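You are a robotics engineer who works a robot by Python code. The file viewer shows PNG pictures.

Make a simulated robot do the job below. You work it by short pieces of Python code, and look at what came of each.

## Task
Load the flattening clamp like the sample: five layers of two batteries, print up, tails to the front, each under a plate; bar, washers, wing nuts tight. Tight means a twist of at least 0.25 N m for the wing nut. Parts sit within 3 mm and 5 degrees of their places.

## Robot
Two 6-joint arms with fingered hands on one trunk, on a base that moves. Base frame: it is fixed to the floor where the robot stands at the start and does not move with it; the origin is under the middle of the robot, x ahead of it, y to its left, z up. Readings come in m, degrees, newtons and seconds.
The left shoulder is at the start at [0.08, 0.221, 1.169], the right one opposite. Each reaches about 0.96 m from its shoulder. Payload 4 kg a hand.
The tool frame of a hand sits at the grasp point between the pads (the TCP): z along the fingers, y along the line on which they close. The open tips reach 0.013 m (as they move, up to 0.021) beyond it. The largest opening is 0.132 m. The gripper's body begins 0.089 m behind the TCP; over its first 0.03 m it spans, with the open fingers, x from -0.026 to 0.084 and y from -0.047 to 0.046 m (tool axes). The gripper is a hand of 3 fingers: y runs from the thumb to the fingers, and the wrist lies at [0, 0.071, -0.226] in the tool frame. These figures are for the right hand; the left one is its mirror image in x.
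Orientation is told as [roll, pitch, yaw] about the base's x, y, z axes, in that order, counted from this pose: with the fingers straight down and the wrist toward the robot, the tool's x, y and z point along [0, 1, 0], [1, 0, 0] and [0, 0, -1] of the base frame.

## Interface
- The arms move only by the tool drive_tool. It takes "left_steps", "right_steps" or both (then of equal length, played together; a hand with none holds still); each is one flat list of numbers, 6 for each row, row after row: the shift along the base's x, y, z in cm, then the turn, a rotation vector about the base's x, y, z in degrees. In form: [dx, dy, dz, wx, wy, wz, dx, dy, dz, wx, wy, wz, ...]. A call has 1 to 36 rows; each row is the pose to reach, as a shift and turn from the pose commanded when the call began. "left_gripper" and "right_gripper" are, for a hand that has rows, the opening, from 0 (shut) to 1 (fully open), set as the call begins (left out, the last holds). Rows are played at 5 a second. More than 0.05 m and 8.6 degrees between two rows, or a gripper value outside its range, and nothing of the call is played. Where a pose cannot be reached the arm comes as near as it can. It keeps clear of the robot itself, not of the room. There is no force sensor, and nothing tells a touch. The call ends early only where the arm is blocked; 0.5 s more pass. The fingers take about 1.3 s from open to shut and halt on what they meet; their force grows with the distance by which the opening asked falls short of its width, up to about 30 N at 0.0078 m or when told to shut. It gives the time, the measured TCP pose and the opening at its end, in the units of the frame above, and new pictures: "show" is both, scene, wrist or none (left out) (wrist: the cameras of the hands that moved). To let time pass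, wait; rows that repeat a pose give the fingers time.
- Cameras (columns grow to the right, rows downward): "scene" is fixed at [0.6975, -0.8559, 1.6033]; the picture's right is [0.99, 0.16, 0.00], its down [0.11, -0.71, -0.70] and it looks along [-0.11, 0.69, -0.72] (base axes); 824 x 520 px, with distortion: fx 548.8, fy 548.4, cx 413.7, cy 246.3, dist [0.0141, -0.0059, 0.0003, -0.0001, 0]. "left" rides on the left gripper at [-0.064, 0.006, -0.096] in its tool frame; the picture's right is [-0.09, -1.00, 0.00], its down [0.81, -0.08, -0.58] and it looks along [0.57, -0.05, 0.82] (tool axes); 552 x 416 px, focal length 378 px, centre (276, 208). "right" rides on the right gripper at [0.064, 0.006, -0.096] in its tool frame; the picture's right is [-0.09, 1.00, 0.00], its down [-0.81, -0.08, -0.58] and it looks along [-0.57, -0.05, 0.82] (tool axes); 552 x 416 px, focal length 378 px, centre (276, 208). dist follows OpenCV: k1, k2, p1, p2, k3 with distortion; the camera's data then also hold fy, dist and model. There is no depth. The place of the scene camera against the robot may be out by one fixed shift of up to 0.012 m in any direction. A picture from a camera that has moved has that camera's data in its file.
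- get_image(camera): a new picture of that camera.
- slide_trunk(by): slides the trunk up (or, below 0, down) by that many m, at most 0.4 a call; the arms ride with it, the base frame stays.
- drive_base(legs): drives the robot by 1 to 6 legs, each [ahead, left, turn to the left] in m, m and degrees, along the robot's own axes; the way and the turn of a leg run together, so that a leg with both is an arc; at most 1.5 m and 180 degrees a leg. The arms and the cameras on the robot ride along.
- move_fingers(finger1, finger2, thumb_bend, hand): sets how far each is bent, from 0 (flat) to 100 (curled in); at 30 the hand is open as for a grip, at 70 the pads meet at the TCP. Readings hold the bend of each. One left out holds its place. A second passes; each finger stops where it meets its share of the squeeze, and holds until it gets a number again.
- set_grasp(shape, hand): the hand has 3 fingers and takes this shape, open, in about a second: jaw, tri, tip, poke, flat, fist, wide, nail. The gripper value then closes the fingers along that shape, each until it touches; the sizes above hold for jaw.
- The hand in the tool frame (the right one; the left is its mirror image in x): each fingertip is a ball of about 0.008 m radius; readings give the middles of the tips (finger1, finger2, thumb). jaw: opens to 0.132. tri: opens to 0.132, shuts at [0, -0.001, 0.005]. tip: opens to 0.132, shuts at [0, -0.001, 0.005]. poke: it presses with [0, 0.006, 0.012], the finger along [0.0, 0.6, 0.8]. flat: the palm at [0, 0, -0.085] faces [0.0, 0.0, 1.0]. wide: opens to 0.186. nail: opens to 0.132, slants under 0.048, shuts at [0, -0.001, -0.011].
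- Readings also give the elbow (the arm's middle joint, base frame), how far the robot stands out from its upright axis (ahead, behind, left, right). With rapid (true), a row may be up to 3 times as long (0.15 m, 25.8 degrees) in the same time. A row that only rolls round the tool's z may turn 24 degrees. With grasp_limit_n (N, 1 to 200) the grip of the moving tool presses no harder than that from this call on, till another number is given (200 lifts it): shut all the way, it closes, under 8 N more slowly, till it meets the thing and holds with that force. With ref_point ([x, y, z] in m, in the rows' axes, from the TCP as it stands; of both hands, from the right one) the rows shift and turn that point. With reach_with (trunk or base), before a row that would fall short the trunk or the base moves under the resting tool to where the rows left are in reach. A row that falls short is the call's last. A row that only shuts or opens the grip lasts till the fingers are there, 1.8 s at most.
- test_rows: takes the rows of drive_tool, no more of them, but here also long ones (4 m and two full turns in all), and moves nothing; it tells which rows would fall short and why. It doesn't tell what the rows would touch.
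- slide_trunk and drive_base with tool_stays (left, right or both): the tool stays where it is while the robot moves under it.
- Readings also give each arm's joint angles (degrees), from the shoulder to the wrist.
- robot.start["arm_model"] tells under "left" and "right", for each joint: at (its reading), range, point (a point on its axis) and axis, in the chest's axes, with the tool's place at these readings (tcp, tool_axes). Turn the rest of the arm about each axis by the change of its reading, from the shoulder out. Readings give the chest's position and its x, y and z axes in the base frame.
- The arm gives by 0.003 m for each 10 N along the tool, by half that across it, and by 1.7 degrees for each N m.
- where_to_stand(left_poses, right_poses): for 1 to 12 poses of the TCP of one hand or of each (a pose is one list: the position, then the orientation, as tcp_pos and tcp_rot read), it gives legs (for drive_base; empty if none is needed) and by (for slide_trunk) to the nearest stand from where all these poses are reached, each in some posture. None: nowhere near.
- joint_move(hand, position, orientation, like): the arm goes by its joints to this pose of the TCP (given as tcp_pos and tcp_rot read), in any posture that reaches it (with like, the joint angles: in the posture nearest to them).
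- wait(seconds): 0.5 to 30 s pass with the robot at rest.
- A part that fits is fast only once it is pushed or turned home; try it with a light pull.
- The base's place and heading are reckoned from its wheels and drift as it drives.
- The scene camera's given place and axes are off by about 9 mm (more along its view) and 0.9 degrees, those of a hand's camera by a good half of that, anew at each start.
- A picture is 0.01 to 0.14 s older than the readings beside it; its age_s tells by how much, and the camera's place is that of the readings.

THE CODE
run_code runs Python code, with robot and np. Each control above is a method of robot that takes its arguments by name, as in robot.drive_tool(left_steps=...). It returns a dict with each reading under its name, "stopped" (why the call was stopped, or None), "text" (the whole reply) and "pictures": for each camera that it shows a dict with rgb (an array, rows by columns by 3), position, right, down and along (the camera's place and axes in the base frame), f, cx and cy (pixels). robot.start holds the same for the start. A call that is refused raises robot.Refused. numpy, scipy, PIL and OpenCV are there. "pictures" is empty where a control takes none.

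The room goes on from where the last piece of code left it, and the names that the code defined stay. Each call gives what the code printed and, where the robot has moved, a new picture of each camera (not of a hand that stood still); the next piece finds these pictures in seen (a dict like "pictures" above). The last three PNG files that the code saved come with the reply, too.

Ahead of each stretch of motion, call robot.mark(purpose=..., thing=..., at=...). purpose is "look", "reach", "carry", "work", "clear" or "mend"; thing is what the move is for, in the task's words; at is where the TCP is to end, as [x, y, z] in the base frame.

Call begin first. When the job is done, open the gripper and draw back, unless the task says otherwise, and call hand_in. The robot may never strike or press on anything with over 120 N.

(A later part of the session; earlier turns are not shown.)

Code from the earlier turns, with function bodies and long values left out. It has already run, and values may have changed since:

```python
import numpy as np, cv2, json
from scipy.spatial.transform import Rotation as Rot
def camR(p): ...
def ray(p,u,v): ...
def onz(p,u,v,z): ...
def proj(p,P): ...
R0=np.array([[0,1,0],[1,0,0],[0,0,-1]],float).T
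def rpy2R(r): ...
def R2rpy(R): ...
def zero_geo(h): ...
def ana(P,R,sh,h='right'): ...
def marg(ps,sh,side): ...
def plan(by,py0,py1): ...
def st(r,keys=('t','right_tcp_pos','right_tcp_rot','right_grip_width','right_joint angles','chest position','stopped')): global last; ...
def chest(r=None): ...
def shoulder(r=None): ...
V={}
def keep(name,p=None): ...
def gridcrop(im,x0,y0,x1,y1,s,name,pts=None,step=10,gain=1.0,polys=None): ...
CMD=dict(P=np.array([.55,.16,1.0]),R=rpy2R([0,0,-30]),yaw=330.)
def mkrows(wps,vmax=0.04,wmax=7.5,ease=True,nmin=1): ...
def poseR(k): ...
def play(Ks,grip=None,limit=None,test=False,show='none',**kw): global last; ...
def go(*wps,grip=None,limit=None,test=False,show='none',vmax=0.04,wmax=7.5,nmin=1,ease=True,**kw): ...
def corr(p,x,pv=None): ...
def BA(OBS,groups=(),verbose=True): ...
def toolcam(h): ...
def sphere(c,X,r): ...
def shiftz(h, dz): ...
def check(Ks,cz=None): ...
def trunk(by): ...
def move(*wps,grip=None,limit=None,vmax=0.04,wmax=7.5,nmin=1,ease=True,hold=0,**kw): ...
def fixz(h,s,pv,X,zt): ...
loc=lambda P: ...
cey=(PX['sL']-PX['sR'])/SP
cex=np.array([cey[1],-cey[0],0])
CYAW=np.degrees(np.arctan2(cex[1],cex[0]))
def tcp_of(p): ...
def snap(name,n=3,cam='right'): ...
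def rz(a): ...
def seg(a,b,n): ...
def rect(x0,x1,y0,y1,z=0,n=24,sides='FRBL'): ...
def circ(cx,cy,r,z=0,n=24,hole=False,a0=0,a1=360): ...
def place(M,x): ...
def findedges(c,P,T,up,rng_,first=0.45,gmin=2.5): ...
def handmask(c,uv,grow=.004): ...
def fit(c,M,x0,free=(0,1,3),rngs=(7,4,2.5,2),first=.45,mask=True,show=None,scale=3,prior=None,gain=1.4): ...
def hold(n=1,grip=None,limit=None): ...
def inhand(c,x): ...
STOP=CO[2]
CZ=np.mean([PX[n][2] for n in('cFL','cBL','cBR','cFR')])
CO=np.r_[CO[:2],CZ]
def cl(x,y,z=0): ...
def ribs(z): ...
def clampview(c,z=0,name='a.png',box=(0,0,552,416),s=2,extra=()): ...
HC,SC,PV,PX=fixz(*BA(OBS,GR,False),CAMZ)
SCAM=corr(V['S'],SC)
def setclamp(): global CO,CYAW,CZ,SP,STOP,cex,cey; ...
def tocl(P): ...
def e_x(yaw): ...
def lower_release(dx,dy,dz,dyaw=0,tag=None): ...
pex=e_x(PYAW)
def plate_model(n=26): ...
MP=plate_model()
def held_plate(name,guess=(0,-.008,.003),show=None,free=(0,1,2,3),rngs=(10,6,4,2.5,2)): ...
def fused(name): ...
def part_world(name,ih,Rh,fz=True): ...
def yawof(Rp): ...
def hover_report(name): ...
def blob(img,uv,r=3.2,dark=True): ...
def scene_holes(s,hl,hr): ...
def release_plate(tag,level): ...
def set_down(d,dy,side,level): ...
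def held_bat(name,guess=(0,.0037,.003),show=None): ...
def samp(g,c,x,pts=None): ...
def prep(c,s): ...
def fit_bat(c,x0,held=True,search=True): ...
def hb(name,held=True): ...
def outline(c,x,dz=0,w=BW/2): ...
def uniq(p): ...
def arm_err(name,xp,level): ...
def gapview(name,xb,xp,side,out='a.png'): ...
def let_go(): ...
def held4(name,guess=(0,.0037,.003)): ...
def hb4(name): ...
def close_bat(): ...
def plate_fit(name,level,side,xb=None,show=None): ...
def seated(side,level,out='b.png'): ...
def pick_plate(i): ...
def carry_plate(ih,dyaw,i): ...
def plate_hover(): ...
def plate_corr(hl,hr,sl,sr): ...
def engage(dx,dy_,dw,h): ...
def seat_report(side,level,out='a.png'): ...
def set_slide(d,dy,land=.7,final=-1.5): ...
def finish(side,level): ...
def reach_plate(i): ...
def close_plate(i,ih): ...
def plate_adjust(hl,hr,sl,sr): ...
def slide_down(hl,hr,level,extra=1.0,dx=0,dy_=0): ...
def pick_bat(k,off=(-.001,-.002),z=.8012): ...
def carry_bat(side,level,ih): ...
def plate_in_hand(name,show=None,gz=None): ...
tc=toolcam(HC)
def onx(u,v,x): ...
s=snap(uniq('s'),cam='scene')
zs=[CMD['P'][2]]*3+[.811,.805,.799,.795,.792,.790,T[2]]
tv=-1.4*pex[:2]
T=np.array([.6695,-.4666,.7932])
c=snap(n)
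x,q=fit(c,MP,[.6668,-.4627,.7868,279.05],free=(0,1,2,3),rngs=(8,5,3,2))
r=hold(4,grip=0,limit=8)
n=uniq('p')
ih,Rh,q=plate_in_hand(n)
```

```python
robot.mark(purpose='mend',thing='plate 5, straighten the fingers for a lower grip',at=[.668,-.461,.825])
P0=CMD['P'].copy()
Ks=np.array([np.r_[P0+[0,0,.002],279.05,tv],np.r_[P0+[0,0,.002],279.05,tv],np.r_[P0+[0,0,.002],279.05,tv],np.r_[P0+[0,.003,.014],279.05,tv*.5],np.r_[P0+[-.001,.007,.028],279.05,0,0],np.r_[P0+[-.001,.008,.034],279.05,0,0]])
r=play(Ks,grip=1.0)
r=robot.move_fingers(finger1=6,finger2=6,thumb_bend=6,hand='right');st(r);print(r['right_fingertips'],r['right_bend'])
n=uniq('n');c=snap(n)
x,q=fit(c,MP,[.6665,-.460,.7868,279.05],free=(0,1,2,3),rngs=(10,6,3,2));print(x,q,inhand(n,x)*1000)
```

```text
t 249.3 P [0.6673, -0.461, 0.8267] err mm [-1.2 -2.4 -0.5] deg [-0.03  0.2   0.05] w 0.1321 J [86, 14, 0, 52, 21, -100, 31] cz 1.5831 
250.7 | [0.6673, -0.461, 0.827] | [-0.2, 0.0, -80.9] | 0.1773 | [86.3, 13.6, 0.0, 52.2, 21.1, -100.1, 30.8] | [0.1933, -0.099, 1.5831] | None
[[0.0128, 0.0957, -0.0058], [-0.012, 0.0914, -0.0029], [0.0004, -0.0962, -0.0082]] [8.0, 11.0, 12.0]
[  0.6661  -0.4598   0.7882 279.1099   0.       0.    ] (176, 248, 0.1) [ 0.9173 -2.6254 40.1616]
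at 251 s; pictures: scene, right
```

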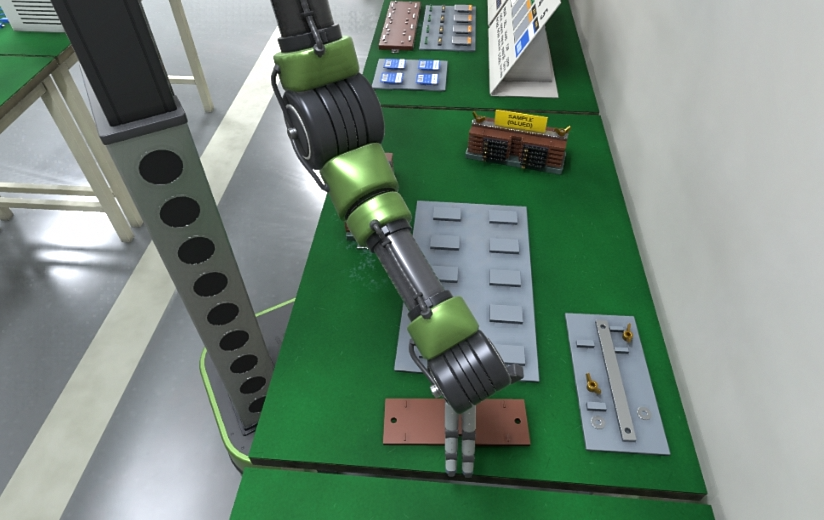

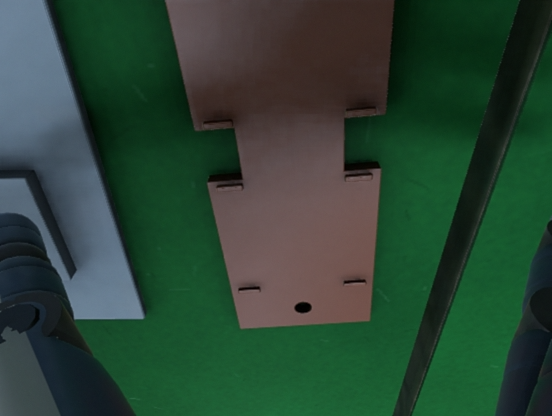

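```python
r=robot.set_grasp(shape='flat',hand='right');st(r);print(r['right_fingertips'],r['right_bend'])
print(r['text'][-700:])
```

```text
251.6 | [0.6673, -0.461, 0.827] | [-0.2, 0.0, -80.9] | 0.0 | [86.3, 13.6, 0.0, 52.2, 21.1, -100.1, 30.8] | [0.1933, -0.0989, 1.5831] | None
[[0.0116, 0.0233, 0.0161], [-0.0119, 0.0245, 0.0158], [0.0, 0.0209, 0.0016]] [56.0, 55.0, 0.0]
joint angles: [39.9, 28.6, 0.0, 103.9, -31.3, -105.9, -41.7]
left_elbow: [0.1555, 0.3306, 1.2684]
right_tcp_pos: [0.6673, -0.461, 0.827]
right_tcp_rot: [-0.2, 0.0, -80.9]
right_grip_width: 0.0
right_shape: flat
right_bend: [56.0, 55.0, 0.0]
right_fingertips: [[0.0116, 0.0233, 0.0161], [-0.0119, 0.0245, 0.0158], [0.0, 0.0209, 0.0016]]
right_joint angles: [86.3, 13.6, 0.0, 52.2, 21.1, -100.1, 30.8]
right_elbow: [0.4755, -0.3132, 1.2263]
trunk travel left (down, up): [-0.836, 0.004]
robot x, y, heading: [0.188, -0.0996, 38.8]
stands out: [0.612, 0.29, 0.721, 0.698]
chest position: [0.1933, -0.0989, 1.5831]
chest axes: [[0.7784, 0.6278, -0.0015], [-0.6278, 0.7784, 0.0001], [0.0012, 0.0009, 1.0]]
at 252 s; pictures: scene, right
```

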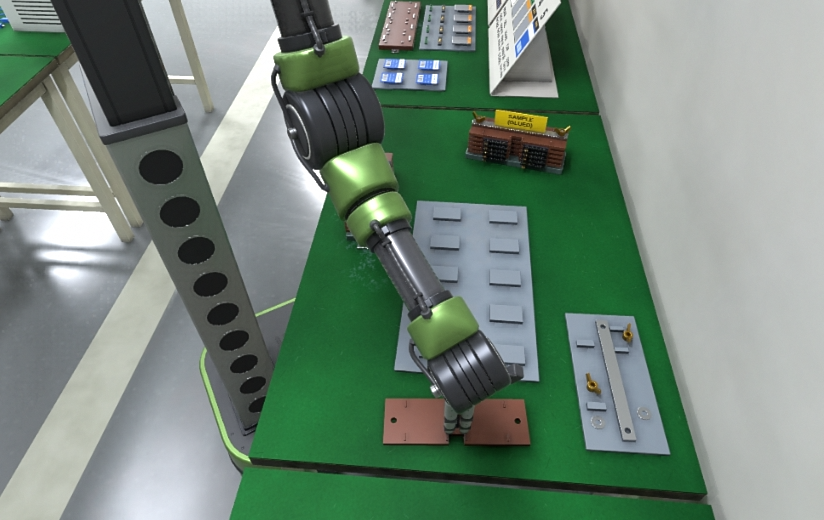

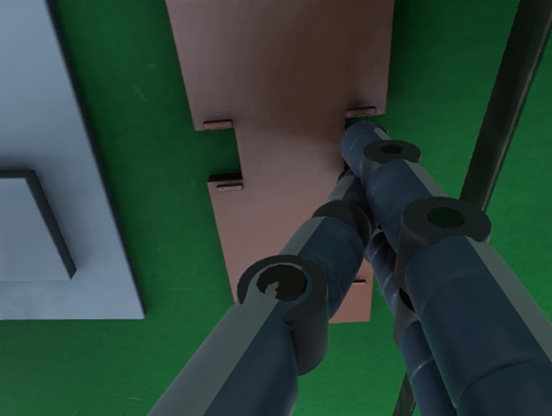

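```python
TZ=.7794
s=snap(uniq('s'),cam='scene')
E1,E2=onz(s,251.5,452,TZ),onz(s,272,381,TZ);M=seg(E2,E1,30);M[:,:3]-=(E1+E2)/2
x,q=fit(s,M,[*(E1+E2)/2,0],free=(0,3),rngs=(4,2.5,2),mask=False,show='a.png',scale=5);print(E1,E2,x,q)
ed=rz(x[3])@(E2-E1);ed/=np.linalg.norm(ed);EP=x[:3].copy();en=np.array([ed[1],-ed[0],0]);print('edge',EP,np.degrees(np.arctan2(en[1],en[0])))
def inside(P): return (np.array(P[:3])-EP)@en
Cend=EP+ed*((-.472-EP[1])/ed[1])+en*.015;print(Cend)
for P in ([.667,-.468,.7915],[.52,-.475,.7915],[Cend[0],-.48,.7915],[Cend[0]-.035,-.484,.787],[Cend[0]-.035,-.48,.83],[.40,-.35,.86],[.45,-.2,.885],[.43,0,.89]):
    print(P,[None if a is None else a.round() for a in [ana(P,rpy2R([0,0,yw]),shoulder()) for yw in (277,320,365)]])
```

```text
[ 0.3646 -0.5599  0.7794] [ 0.3528 -0.4372  0.7794] [ 0.3548 -0.4986  0.7794 -0.2773  0.      0.    ] (30, 30, 0.07)
edge [ 0.3548 -0.4986  0.7794] 5.225202775815679
[ 0.3673 -0.4706  0.7794]
[0.667, -0.468, 0.7915] [array([-48.,  35.,  22.,  90.,  28.]), array([-41.,  26.,  -1.,  91.,  -1.]), array([-35.,  37., -24.,  89., -32.])]
[0.52, -0.475, 0.7915] [array([-67.,  58.,  10., 101.,  14.]), array([-58.,  58., -12., 100., -17.]), array([-51.,  65., -32.,  88., -48.])]
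[np.float64(0.3673038077413825), -0.48, 0.7915] [array([-93.,  62.,  -6., 102.,  -9.]), array([-84.,  67., -27.,  94., -39.]), array([-80.,  74., -42.,  73., -68.])]
[np.float64(0.33230380774138246), -0.484, 0.787] [array([-99.,  59., -10., 100., -14.]), array([-91.,  65., -30.,  90., -43.]), array([-88.,  72., -44.,  67., -73.])]
[np.float64(0.33230380774138246), -0.48, 0.83] [array([-99.,  73., -11., 109., -16.]), array([-91.,  78., -30.,  97., -48.]), array([-88.,  84., -42.,  73., -78.])]
[0.4, -0.35, 0.86] [array([-85.,  97.,  -2., 113.,  -2.]), array([-70.,  98., -20., 107., -30.]), array([-57., 101., -35.,  91., -56.])]
[0.45, -0.2, 0.885] [array([-35., 109.,  29.,  96.,  43.]), array([-11., 108.,  19., 106.,  28.]), array([ 13., 107.,   6., 112.,   8.])]
[0.43, 0, 0.89] [array([ 73., 106.,  24.,  40., 142.]), array([ 63., 103.,  41.,  72.,  91.]), array([ 65.,  97.,  34., 101.,  60.])]
at 252 s; pictures: a.png
```

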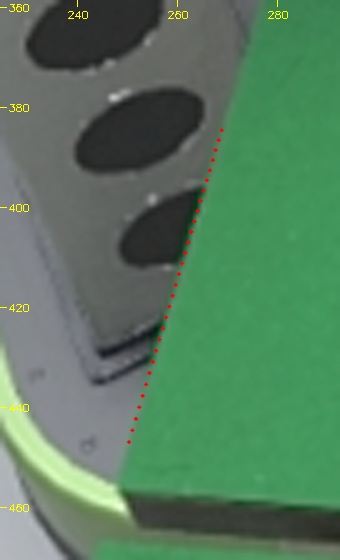

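```python
for hd in (14,11,8):
    sh=np.array([.1935,-.0985,0])+rz(hd)@[.0767,-.222,0];print('heading',hd,sh)
    for nm,P,yw,cz in [('plate',[.667,-.468,.7915],279,1.555),('mid',[.5,-.475,.7915],277,1.555),('edge',[.367,-.48,.7915],275,1.555),('grip',[.332,-.482,.787],275,1.555),('lift',[.332,-.482,.805],275,1.555),('way',[.45,-.40,.83],280,1.555),('way',[.53,-.22,.865],315,1.555),('stud',[.43,0,.893],365,1.555),
        ('bar',[.923,-.34,.785],187,1.39),('w2',[.965,-.40,.785],205,1.39),('n2',[.951,-.256,.79],205,1.39),('barpl',[.42,.03,.89],365,1.50),('wL',[.41,.128,.885],300,1.39),('wR',[.428,-.067,.885],290,1.39),('wR',[.428,-.067,.885],270,1.39)]:
        a=ana(P,rpy2R([0,0,yw]),sh+[0,0,cz]);print('  ',nm,None if a is None else 'J1 %d el %d J6 %d J7 %d'%(hd-a[0],a[1],a[3],a[4]),end=';')
    print()
```

```text
heading 14 [ 0.3216 -0.2954  0.    ]
   plate J1 48 el 46 J6 92 J7 40;   mid J1 67 el 73 J6 103 J7 28;   edge J1 92 el 80 J6 107 J7 6;   grip J1 100 el 79 J6 107 J7 -1;   lift J1 100 el 84 J6 110 J7 -1;   way J1 65 el 93 J6 108 J7 29;   way J1 8 el 97 J6 106 J7 52;   stud J1 -45 el 90 J6 109 J7 59;   bar J1 19 el 62 J6 48 J7 162;   w2 J1 27 el 36 J6 47 J7 126;   n2 J1 13 el 52 J6 48 J7 147;   barpl J1 -48 el 96 J6 113 J7 67;   wL J1 -57 el 110 J6 84 J7 135;   wR J1 -37 el 134 J6 86 J7 125;   wR J1 -41 el 136 J6 74 J7 146;
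heading 11 [ 0.3112 -0.3018  0.    ]
   plate J1 43 el 44 J6 91 J7 41;   mid J1 61 el 73 J6 103 J7 30;   edge J1 87 el 80 J6 107 J7 8;   grip J1 94 el 80 J6 107 J7 1;   lift J1 94 el 84 J6 110 J7 1;   way J1 59 el 93 J6 107 J7 32;   way J1 4 el 96 J6 105 J7 53;   stud J1 -47 el 88 J6 109 J7 58;   bar J1 15 el 58 J6 46 J7 163;   w2 J1 23 el 30 J6 44 J7 124;   n2 J1 9 el 48 J6 46 J7 146;   barpl J1 -50 el 94 J6 114 J7 66;   wL J1 -58 el 108 J6 84 J7 134;   wR J1 -38 el 133 J6 87 J7 125;   wR J1 -43 el 135 J6 75 J7 145;
heading 8 [ 0.3003 -0.3077  0.    ]
   plate J1 39 el 42 J6 90 J7 42;   mid J1 56 el 72 J6 102 J7 32;   edge J1 81 el 81 J6 107 J7 11;   grip J1 89 el 80 J6 106 J7 3;   lift J1 89 el 85 J6 110 J7 3;   way J1 53 el 93 J6 106 J7 35;   way J1 0 el 94 J6 105 J7 54;   stud J1 -49 el 87 J6 109 J7 57;   bar J1 12 el 55 J6 45 J7 164;   w2 None;   n2 J1 5 el 42 J6 44 J7 146;   barpl J1 -53 el 93 J6 114 J7 65;   wL J1 -60 el 107 J6 84 J7 133;   wR J1 -40 el 132 J6 88 J7 124;   wR J1 -45 el 134 J6 76 J7 144;
at 252 s; pictures: none, as the robot has not moved
```

```python
robot.mark(purpose='mend',thing='plate 5, turn the base to reach the front edge of the bench',at=[.667,-.461,.827])
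r=robot.drive_base(legs=[[0,0,-26]],tool_stays='right');st(r);print(r['robot x, y, heading'],r['right_elbow'])
r=robot.set_grasp(shape='jaw',hand='right');st(r)
n=uniq('n');c=snap(n)
x,q=fit(c,MP,[.6661,-.4598,.7875,279.1],free=(0,1,2,3),rngs=(25,15,8,4,2),show='a.png',scale=2);print(x,q,inhand(n,x)*1000)
```

```text
256.1 | [0.6709, -0.458, 0.8256] | [-0.1, -0.1, -80.5] | 0.0 | [46.1, 14.8, 0.0, 50.4, 28.5, -94.0, 42.3] | [0.1948, -0.0997, 1.5831] | None
[0.1941, -0.103, 13.2] [0.4324, -0.3681, 1.2313]
257.0 | [0.6709, -0.458, 0.8256] | [-0.2, -0.1, -80.6] | 0.132 | [46.0, 14.8, 0.0, 50.4, 28.5, -94.0, 42.4] | [0.1948, -0.0997, 1.5831] | None
[  0.6697  -0.4556   0.7853 279.6392   0.       0.    ] (176, 248, 0.11) [ 1.3112 -3.6722 39.6909]
at 257 s; pictures: scene, right, left, a.png
```

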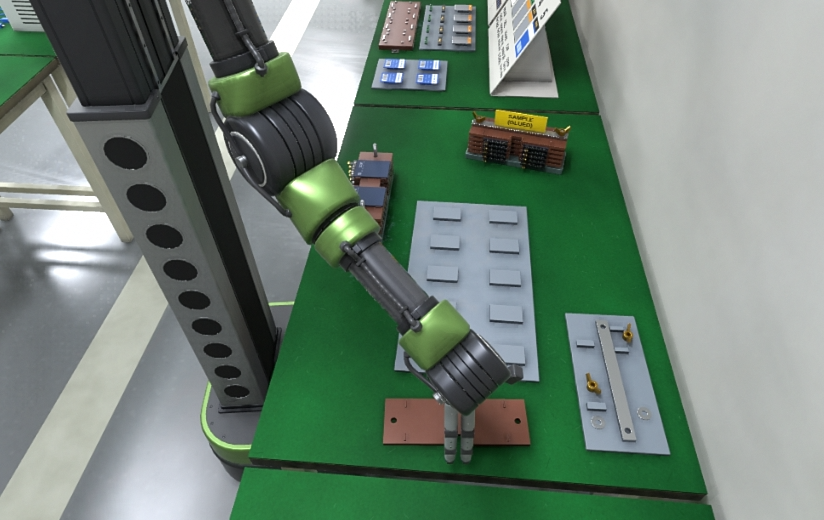

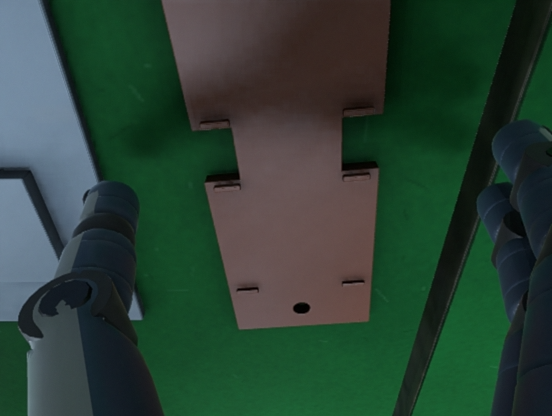

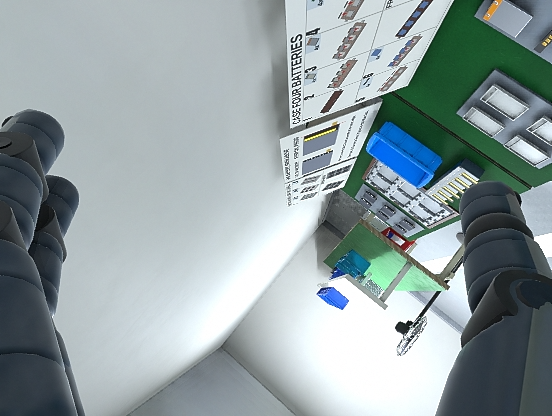

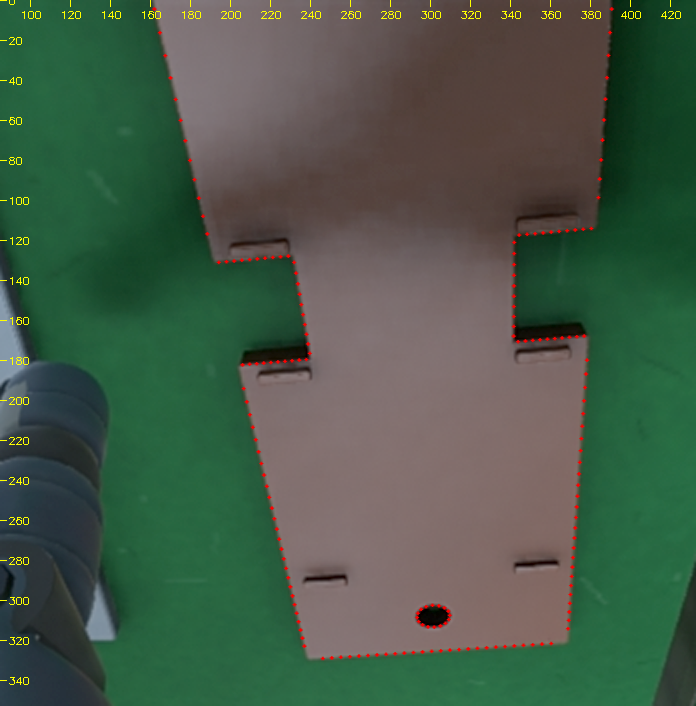

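```python
def remap(dyaw,piv,sh=(0,0,0)):
    global CO,cex,cey,CYAW,EP,ed,en,SC,SCAM,STOP,CZ
    Rr=rz(dyaw);piv=np.array(piv,float);f=lambda P:piv+Rr@(np.array(P)-piv)+sh
    CO=f(CO);CZ=CO[2];STOP+=sh[2];cex=Rr@cex;cey=Rr@cey;CYAW+=dyaw;EP=f(EP);ed=Rr@ed;en=Rr@en
    s=corr(V['S'],SC);Cn=f(s['position']);Rn=Rr@camR(s).T;Rc=camR(V['S']).T
    SC=np.r_[Rc.T@(Cn-V['S']['position']),Rot.from_matrix(Rc.T@Rn).as_rotvec()];SCAM=corr(V['S'],SC)
remap(.53,[.194,-.1,0]);print(CO,CYAW,EP)
CMD.update(P=np.array([.6705,-.4565,.8272]),yaw=279.4,R=rpy2R([0,0,279.4]),tilt=[0,0])
ih=inhand(n,x);R=tcp_of(V[n])[1]
T=CMD['P']+R@(ih-[0,-.008,.0081])-[0,0,.002];print(T)
robot.mark(purpose='work',thing='plate 5, slide it to the front edge',at=[.372,-.478,.793])
zs=[CMD['P'][2],CMD['P'][2]-.002,CMD['P'][2]-.006,.814,.807,.801,.797,T[2]]
Ks=np.array([np.r_[T[:2],z,279.6,0,0] for z in zs]);assert check(Ks)
r=play(Ks,grip=.54)
n=uniq('p');c=snap(n);x,q=fit(c,MP,[.6697,-.4556,.786,279.6],free=(0,1,2,3),rngs=(8,5,3,2));ih=inhand(n,x);print(x,q,ih*1000)
assert abs(ih[0])<.0025 and ih[2]<.009
r=hold(3,grip=0,limit=8);print(r['right_fingertips'])
n=uniq('p');snap(n);ih,Rh,q=plate_in_hand(n);print('shut',q,(ih*1000).round(1))
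```

```text
[0.4178 0.0329 0.7948] 5.648252531839561 [ 0.3585 -0.4971  0.7794]
[ 0.6724 -0.4607  0.7936]
t 259.1 P [0.6733, -0.4632, 0.7942] err mm [ 0.9 -2.5  0.6] deg [-0.3  -0.05 -0.3 ] w 0.0708 J [46, 22, 0, 32, 28, -84, 37] cz 1.5827 
[  0.6697  -0.454    0.7864 279.6126   0.       0.    ] (162, 248, 0.11) [-0.873  -9.2322  8.2564]
t 260.4 P [0.6725, -0.4626, 0.7939] err mm [ 0.1 -1.9  0.3] deg [-0.48 -0.18 -0.2 ] w 0.0633 J [46, 22, 0, 33, 28, -85, 37] cz 1.5829 
[[0.0113, 0.042, 0.0059], [-0.0117, 0.0438, 0.0055], [-0.0002, -0.0382, 0.0042]]
shut (149, 248, 0.09) [-1.6 -8.   8.6]
at 260 s; pictures: scene, right
```

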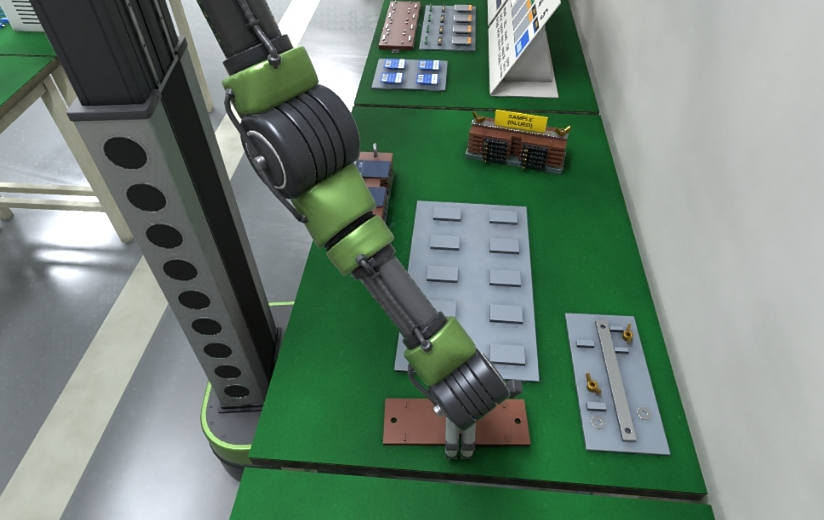

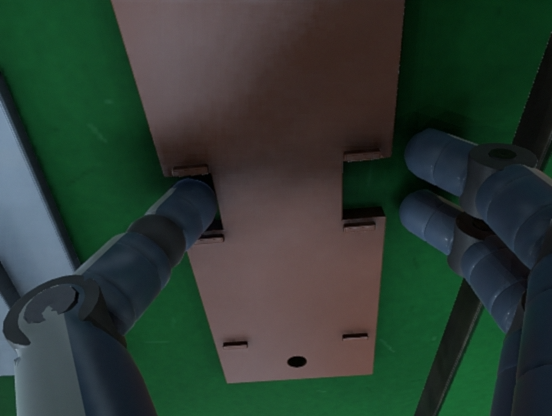

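```python
r=robot.wait(seconds=.6);st(r);print(r['right_fingertips'])
n=uniq('p');c=snap(n);x,q=fit(c,MP,[.6697,-.457,.786,279.6],free=(0,1,2,3),rngs=(14,8,5,3,2));ih=inhand(n,x);print(x,q,ih*1000)
```

```text
261.0 | [0.6725, -0.4624, 0.7934] | [0.0, -0.1, -80.6] | 0.0613 | [46.2, 22.0, 0.0, 32.5, 28.4, -84.6, 37.2] | [0.1935, -0.0989, 1.5828] | None
[[0.0125, 0.0412, 0.0053], [-0.012, 0.0419, 0.005], [0.0001, -0.0364, 0.0039]]
[  0.6699  -0.4548   0.7857 279.6003   0.       0.    ] (142, 248, 0.11) [-1.5663 -7.8829  8.1869]
at 261 s; pictures: scene
```

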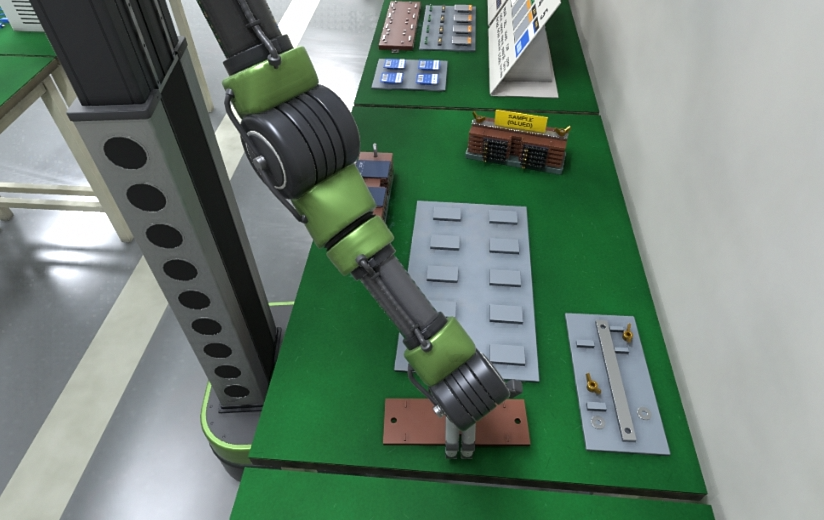

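```python
Cend=EP+ed*((-.468-EP[1])/ed[1])+en*.015;print(Cend)
P0=CMD['P'].copy();D_=np.r_[(Cend-x[:3])[:2],0];u=D_/np.linalg.norm(D_)
Ks=np.array([np.r_[P0+u*s_,279.6,0,0] for s_ in (.002,.005,.009,.016,.027,.04,.05)])
r=play(Ks);print(r['right_fingertips'])
n=uniq('p');snap(n);ih,Rh,q=plate_in_hand(n);print('drag',q,(ih*1000).round(1),Rot.from_matrix(R0@Rh).as_rotvec(degrees=True))
```

```text
[ 0.3705 -0.4665  0.7794]
t 263.1 P [0.6251, -0.4656, 0.7948] err mm [ 2.6 -2.9  1.2] deg [-0.07 -0.21 -0.2 ] w 0.0558 J [51, 12, 0, 48, 26, -91, 36] cz 1.5826 
[[0.0119, 0.0392, 0.0052], [-0.012, 0.0399, 0.0048], [0.0002, -0.0328, 0.0036]]
drag (142, 248, 0.09) [-0.6 -5.1  8.4] [-0.1652  0.2149 -0.3439]
at 263 s; pictures: scene, right
```

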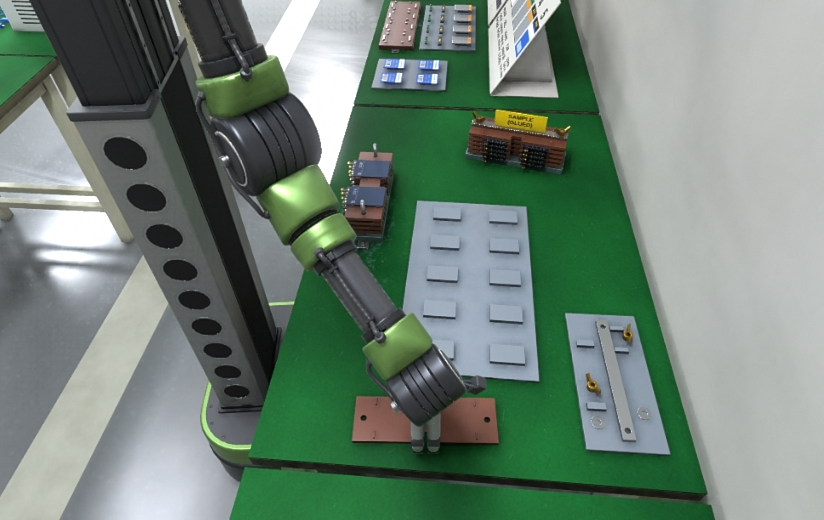

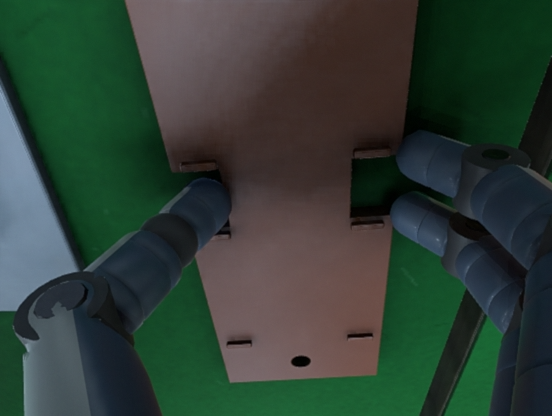

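```python
P,R=tcp_of(V[n]);Pc=P+R@ih
Tend=CMD['P']+np.r_[(Cend+en*.002-Pc)[:2],-.0008]
r=move((Tend,275.8),vmax=.022,wmax=2);print(r['right_fingertips'])
n=uniq('p');c=snap(n);ih,Rh,q=plate_in_hand(n);P,R=tcp_of(V[n]);Pc=P+R@ih;print('drag',q,(ih*1000).round(1),Rot.from_matrix(R0@Rh).as_rotvec(degrees=True),inside(Pc))
gridcrop(c['rgb'],0,60,552,416,2,'a.png',gain=1.5,polys=[np.clip(proj(c,[EP+ed*t for t in np.linspace(-.06,.14,8)]),-2000,2000)],step=40);
```

```text
t 266.1 P [0.3741, -0.471, 0.7942] err mm [ 0.7 -2.1  1.4] deg [-0.27 -0.33  0.2 ] w 0.0558 J [90, -11, 0, 75, 5, -103, 7] cz 1.5845 
[[0.0119, 0.0392, 0.0052], [-0.012, 0.0399, 0.0048], [0.0002, -0.0328, 0.0036]]
drag (140, 248, 0.15) [ 0.4 -5.2  8.3] [-0.3409  0.3672 -0.4562] 0.01794146046974856
at 266 s; pictures: scene, right, a.png
```

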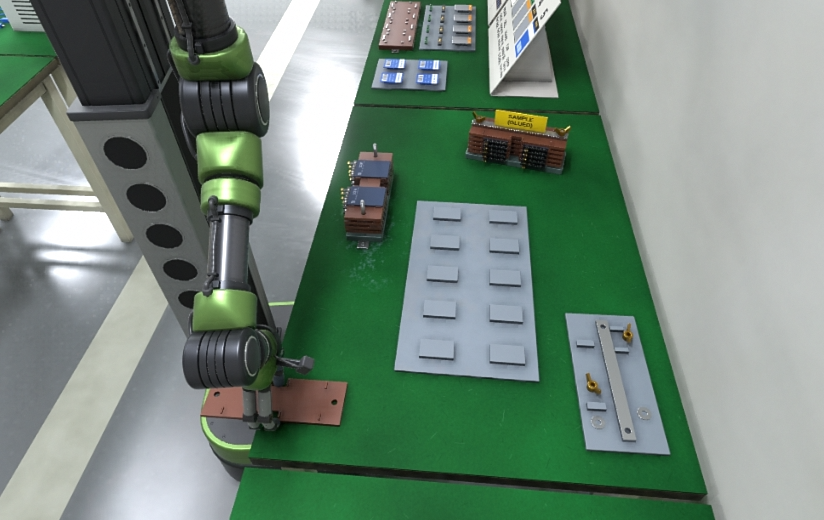

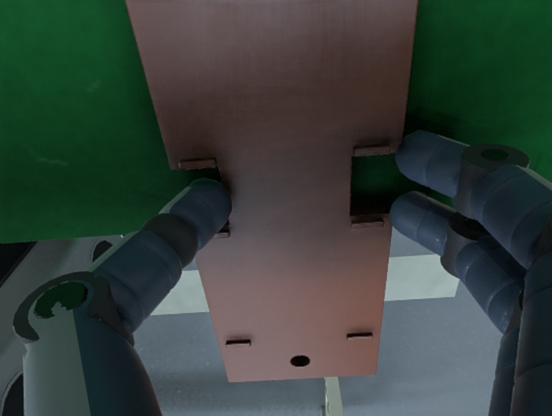

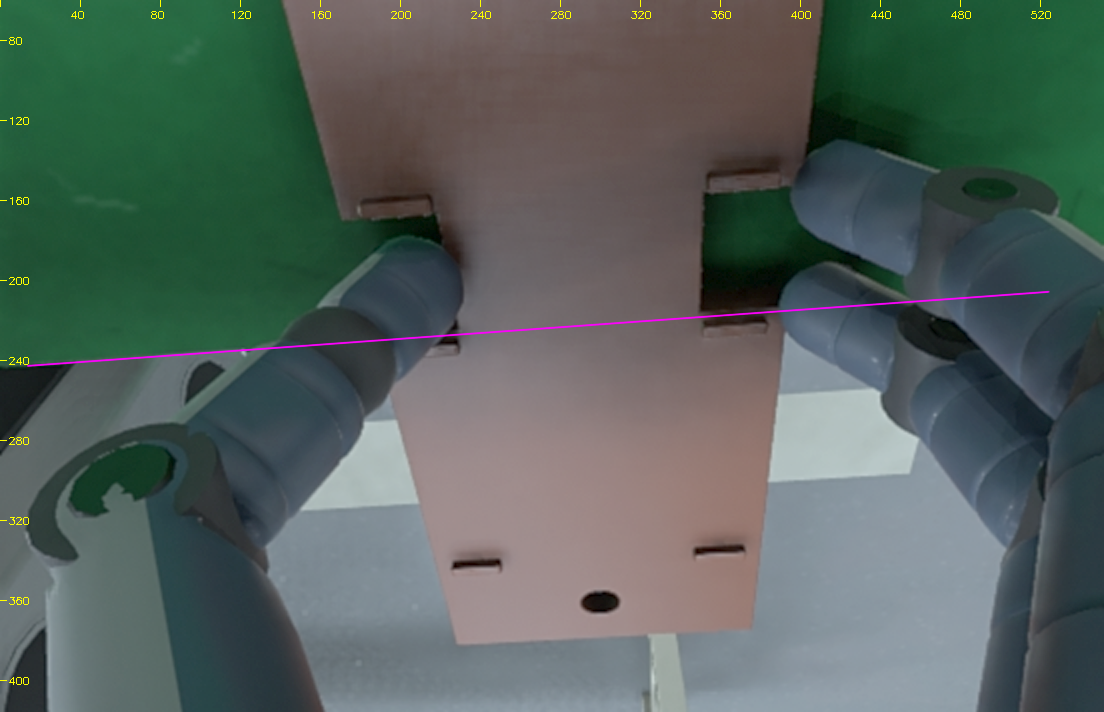

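```python
robot.mark(purpose='reach',thing='plate 5, by its overhang',at=[.336,-.47,.788])
Rr=rpy2R([0,0,275.8]);P0=CMD['P'].copy()
dyaw=yawof(R0@Rh);yw=275.8+dyaw
T=P0+Rr@np.array([ih[0]-.038,ih[1],0]);T[2]=.7893+.0012
up=P0[2]+.0055
Ks=np.array([np.r_[P0[:2],P0[2]+.002,275.8,0,0],np.r_[(P0+Rr@[0,ih[1]*.3,0])[:2],P0[2]+.004,275.8,0,0],np.r_[(P0+Rr@[0,ih[1]*.8,0])[:2],up,275.8,0,0],np.r_[(P0+Rr@[0,ih[1],0])[:2],up,275.8,0,0],np.r_[(P0+Rr@[-.010,ih[1],0])[:2],up,yw,0,0],np.r_[(P0+Rr@[-.026,ih[1],0])[:2],up,yw,0,0],np.r_[T[:2],up-.001,yw,0,0],np.r_[T[:2],T[2]+.003,yw,0,0],np.r_[T,yw,0,0]])
assert check(Ks);r=play(Ks,grip=.68);print(r['right_fingertips'])
def plate_in_hand(name,show=None,g=None):
    c=corr(V[name],HC);P,R=tcp_of(V[name]);best=None;yw=R2rpy(R)[2];g=np.array(GH if g is None else g)
    for gx,ro in [(g_,0) for g_ in(-.004,-.002,0,.002,.004)]+[(0,r_) for r_ in(-8,-6,-4,-2,2,4)]:
        rv=rz(yw)@[ro,0,0]
        x,q=fit(c,MP,[*(P+R@(g+[gx,0,-g[0]*np.radians(ro)])),yw,rv[0],rv[1]],free=(0,1,2,3),rngs=(12,6,3))
        x,q=fit(c,MP,x,free=(0,1,2,3,4,5),rngs=(3,2))
        if best is None or q[0]-q[2]*30>best[1][0]-best[1][2]*30: best=(x,q)
    x,q=fit(c,MP,best[0],free=(0,1,2,3,4,5),rngs=(2,),show=show,scale=2)
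    return inhand(name,x),R.T@place(MP[:1],x)[2],q
GH=[.038,0,.003]
n=uniq('p');snap(n);ih,Rh,q=plate_in_hand(n,show='a.png');print('open',q,(ih*1000).round(1),Rot.from_matrix(R0@Rh).as_rotvec(degrees=True))
```

```text
t 268.4 P [0.3343, -0.4693, 0.7899] err mm [-1.1 -1.8 -0.6] deg [-0.4  -0.04  0.16] w 0.0886 J [99, -12, 0, 75, 0, -102, -1] cz 1.5816 
[[0.0121, 0.0532, 0.0049], [-0.012, 0.0531, 0.005], [0.0005, -0.0541, 0.0044]]
open (153, 248, 0.14) [40.1  0.9  4.5] [0.0523 0.3734 0.0503]
at 268 s; pictures: scene, right, a.png
```

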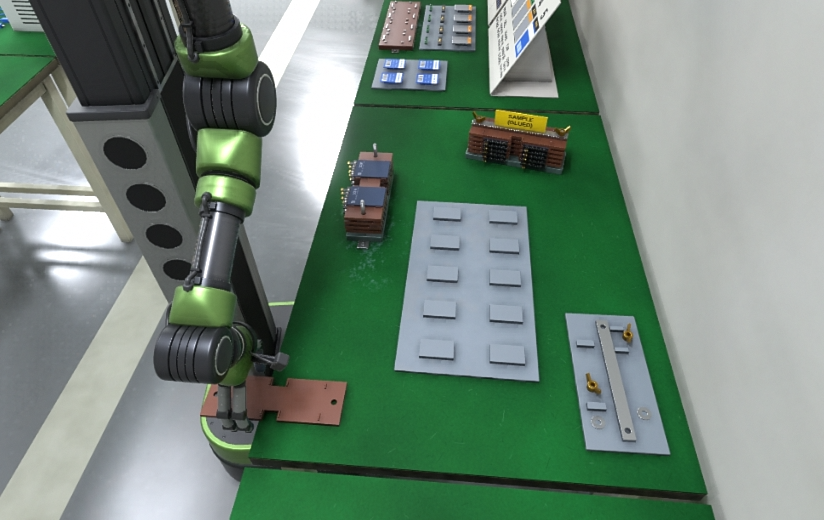

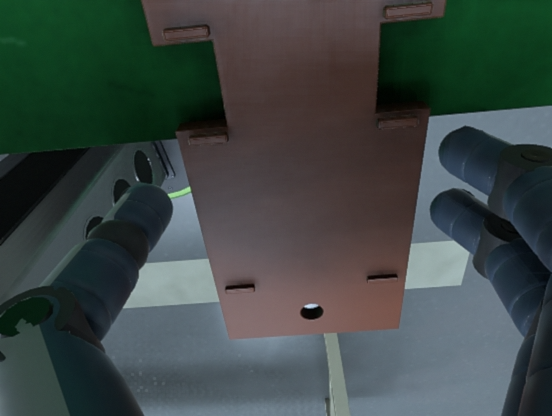

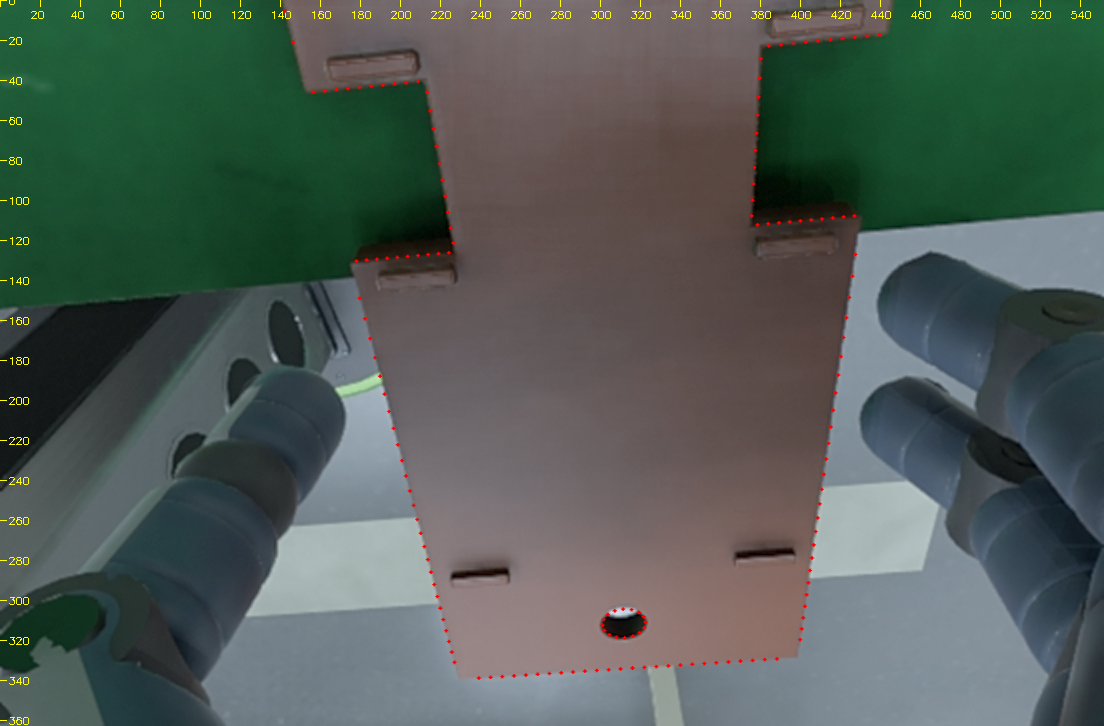

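```python
Rr=rpy2R([0,0,CMD['yaw']]);T=CMD['P']+Rr@[.0015,.0008,.002]
r=play(np.array([np.r_[T,CMD['yaw'],0,0]]*2))
r=hold(3,grip=0,limit=26);print(r['right_fingertips'])
n=uniq('p');snap(n);ih,Rh,q=plate_in_hand(n);print('shut',q,(ih*1000).round(1),Rot.from_matrix(R0@Rh).as_rotvec(degrees=True))
assert .068<r['right_grip_width']<.076
robot.mark(purpose='carry',thing='plate 5',at=[float(v) for v in cl(0,-.038,.068)])
r=move((CMD['P']+[0,0,.014],CMD['yaw']),vmax=.006);print(r['right_fingertips'])
n=uniq('p');snap(n);ih,Rh,q=plate_in_hand(n);print('lifted',q,(ih*1000).round(1),Rot.from_matrix(R0@Rh).as_rotvec(degrees=True))
```

```text
t 269.1 P [0.337, -0.4696, 0.7879] err mm [ 0.  -1.4 -0.6] deg [-0.41  0.06  0.16] w 0.0886 J [98, -12, 0, 74, 0, -102, 0] cz 1.5816 
t 270.6 P [0.3371, -0.4696, 0.7877] err mm [ 0.1 -1.4 -0.8] deg [-0.4  -0.04  0.16] w 0.0689 J [98, -12, 0, 74, 0, -102, 0] cz 1.5816 
[[0.012, 0.0457, 0.0047], [-0.0124, 0.045, 0.005], [0.0005, -0.0426, 0.0031]]
shut (133, 248, 0.13) [38.2  0.8  1.8] [0.1182 0.668  0.1996]
t 272.1 P [0.3376, -0.471, 0.8015] err mm [ 0.6 -2.8 -1. ] deg [-0.32  0.17  0.16] w 0.0689 J [98, -13, 0, 78, 0, -104, 0] cz 1.5816 
[[0.012, 0.0457, 0.0047], [-0.0124, 0.045, 0.005], [0.0005, -0.0426, 0.0031]]
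lifted (123, 248, 0.21) [38.4  0.8  4.1] [-3.2877  0.9375  0.1717]
at 272 s; pictures: scene, right
```

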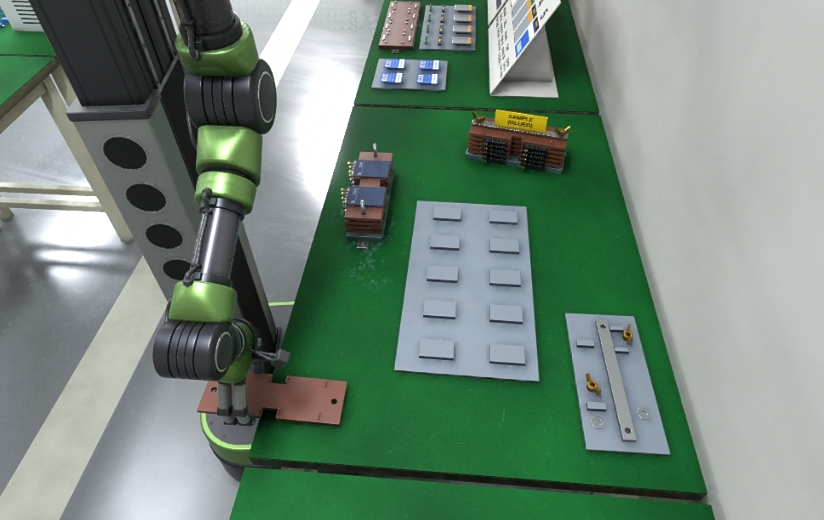

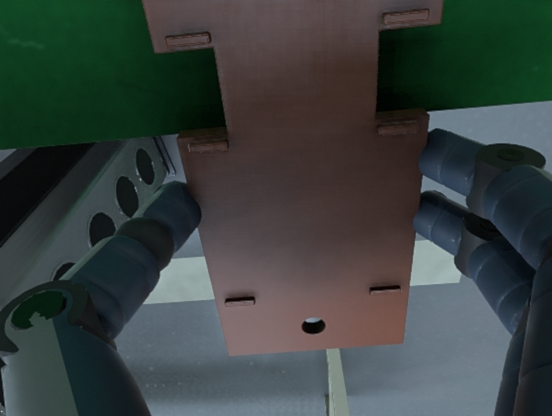

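```python
def rollvec(yaw,a): return (rpy2R([0,0,yaw])[:,1]*a)[:2]
r=move((CMD['P']+[.012,.003,.012],275.8,rollvec(275.8,2.5)),([.42,-.44,.828],278,rollvec(278,4)),([.485,-.37,.838],285,rollvec(285,4.2)),vmax=.025,wmax=4)
n=uniq('p');snap(n);ih,Rh,q=plate_in_hand(n);print('way',q,(ih*1000).round(1),Rot.from_matrix(R0@Rh).as_rotvec(degrees=True),r['right_fingertips'])
```

```text
t 275.6 P [0.4856, -0.3718, 0.8354] err mm [ 0.6 -1.8 -2.6] deg [-0.34  0.12  0.1 ] w 0.0686 J [55, -19, 0, 88, 24, -102, 30] cz 1.5816 
way (117, 248, 0.22) [38.5  0.9  4.6] [-3.9687  0.5001  0.1352] [[0.0114, 0.0442, 0.0051], [-0.0124, 0.045, 0.005], [0.0005, -0.0426, 0.0031]]
at 276 s; pictures: scene, right
```

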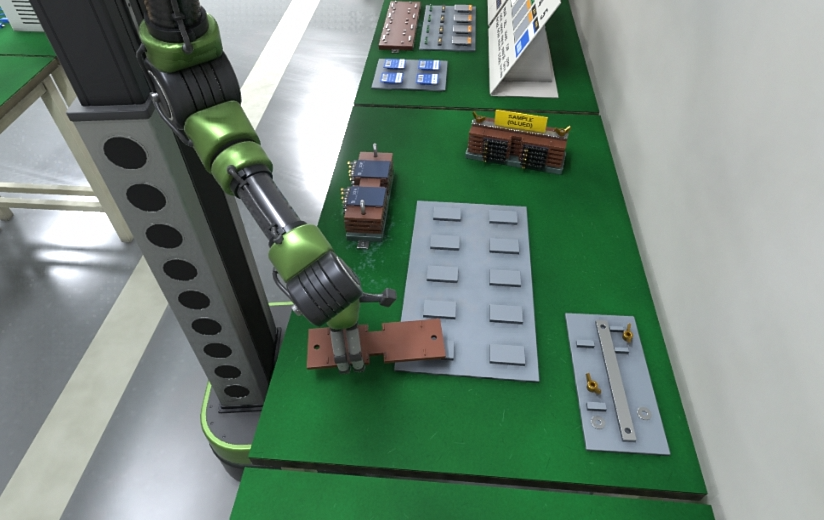

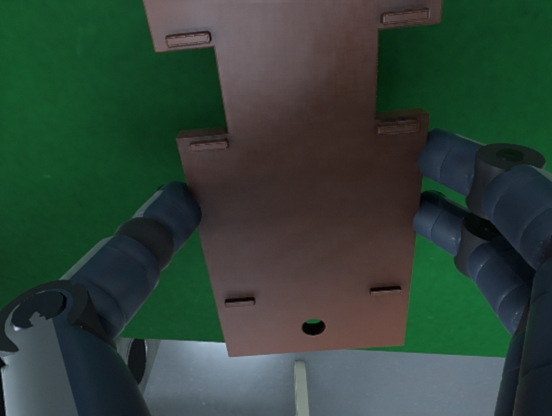

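```python
yw=365.65-0.14;tl=4.4
Rt=poseR(np.r_[0,0,0,yw,rollvec(yw,tl)])
ihp=np.array([.0385,.0009,.0046])
T=cl(0,0,.099)-Rt@ihp+np.array([0,.0024,.0014])
print(T)
wps=[([0.515,-0.23,0.885],315,rollvec(315,tl)),([0.465,-0.10,0.905],347,rollvec(347,tl)),(T,yw,rollvec(yw,tl))]
Ks=mkrows(wps,vmax=.035,wmax=7);print(len(Ks),check(Ks))
print(np.array([ana(k[:3],poseR(k),shoulder()) for k in Ks]).round(0))
```

```text
[ 0.4206 -0.0034  0.8968]
14 True
[[-36.  91.  26. 102.  33.]
 [-27.  94.  27. 103.  36.]
 [-18.  96.  29. 103.  40.]
 [ -8.  98.  30. 104.  43.]
 [  0.  99.  31. 104.  45.]
 [  8.  99.  32. 104.  47.]
 [ 16. 100.  32. 105.  48.]
 [ 23. 100.  33. 105.  49.]
 [ 31. 100.  33. 105.  51.]
 [ 39.  99.  34. 105.  52.]
 [ 46.  96.  34. 105.  53.]
 [ 53.  93.  34. 104.  53.]
 [ 57.  90.  34. 104.  53.]
 [ 59.  89.  34. 104.  53.]]
at 276 s; pictures: none, as the robot has not moved
```

```python
robot.mark(purpose='carry',thing='plate 5',at=[float(v) for v in cl(0,-.0385,.063)])
play(Ks)
hl,hr,sl,sr=plate_hover()
n=[k for k in V if k[0]=='p'][-1];plate_in_hand(n,show='b.png')
```

```text
t 279.0 P [0.4192, -0.005, 0.8958] err mm [-1.4 -1.6 -1. ] deg [-0.27 -0.33  0.29] w 0.0685 J [-46, -7, 0, 89, 34, -103, 54] cz 1.5831 
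holes L [-1.6  3.  90. ] R [ -0.4   3.5 103.6] pitch -0.63 (115, 248, 0.23) [40.   0.9  7.7]
holes L [-1.9  2.2 90. ] R [ -0.8   2.7 103.7] pitch -0.62 (115, 248, 0.23) [40.   0.9  7.7]
scene hole [369.04 143.45] [-10.1 -10.7  90. ]
scene hole [360.48 192.03] [ -0.7   1.  103.7]
at 279 s; pictures: scene, right, a.png, b.png
```

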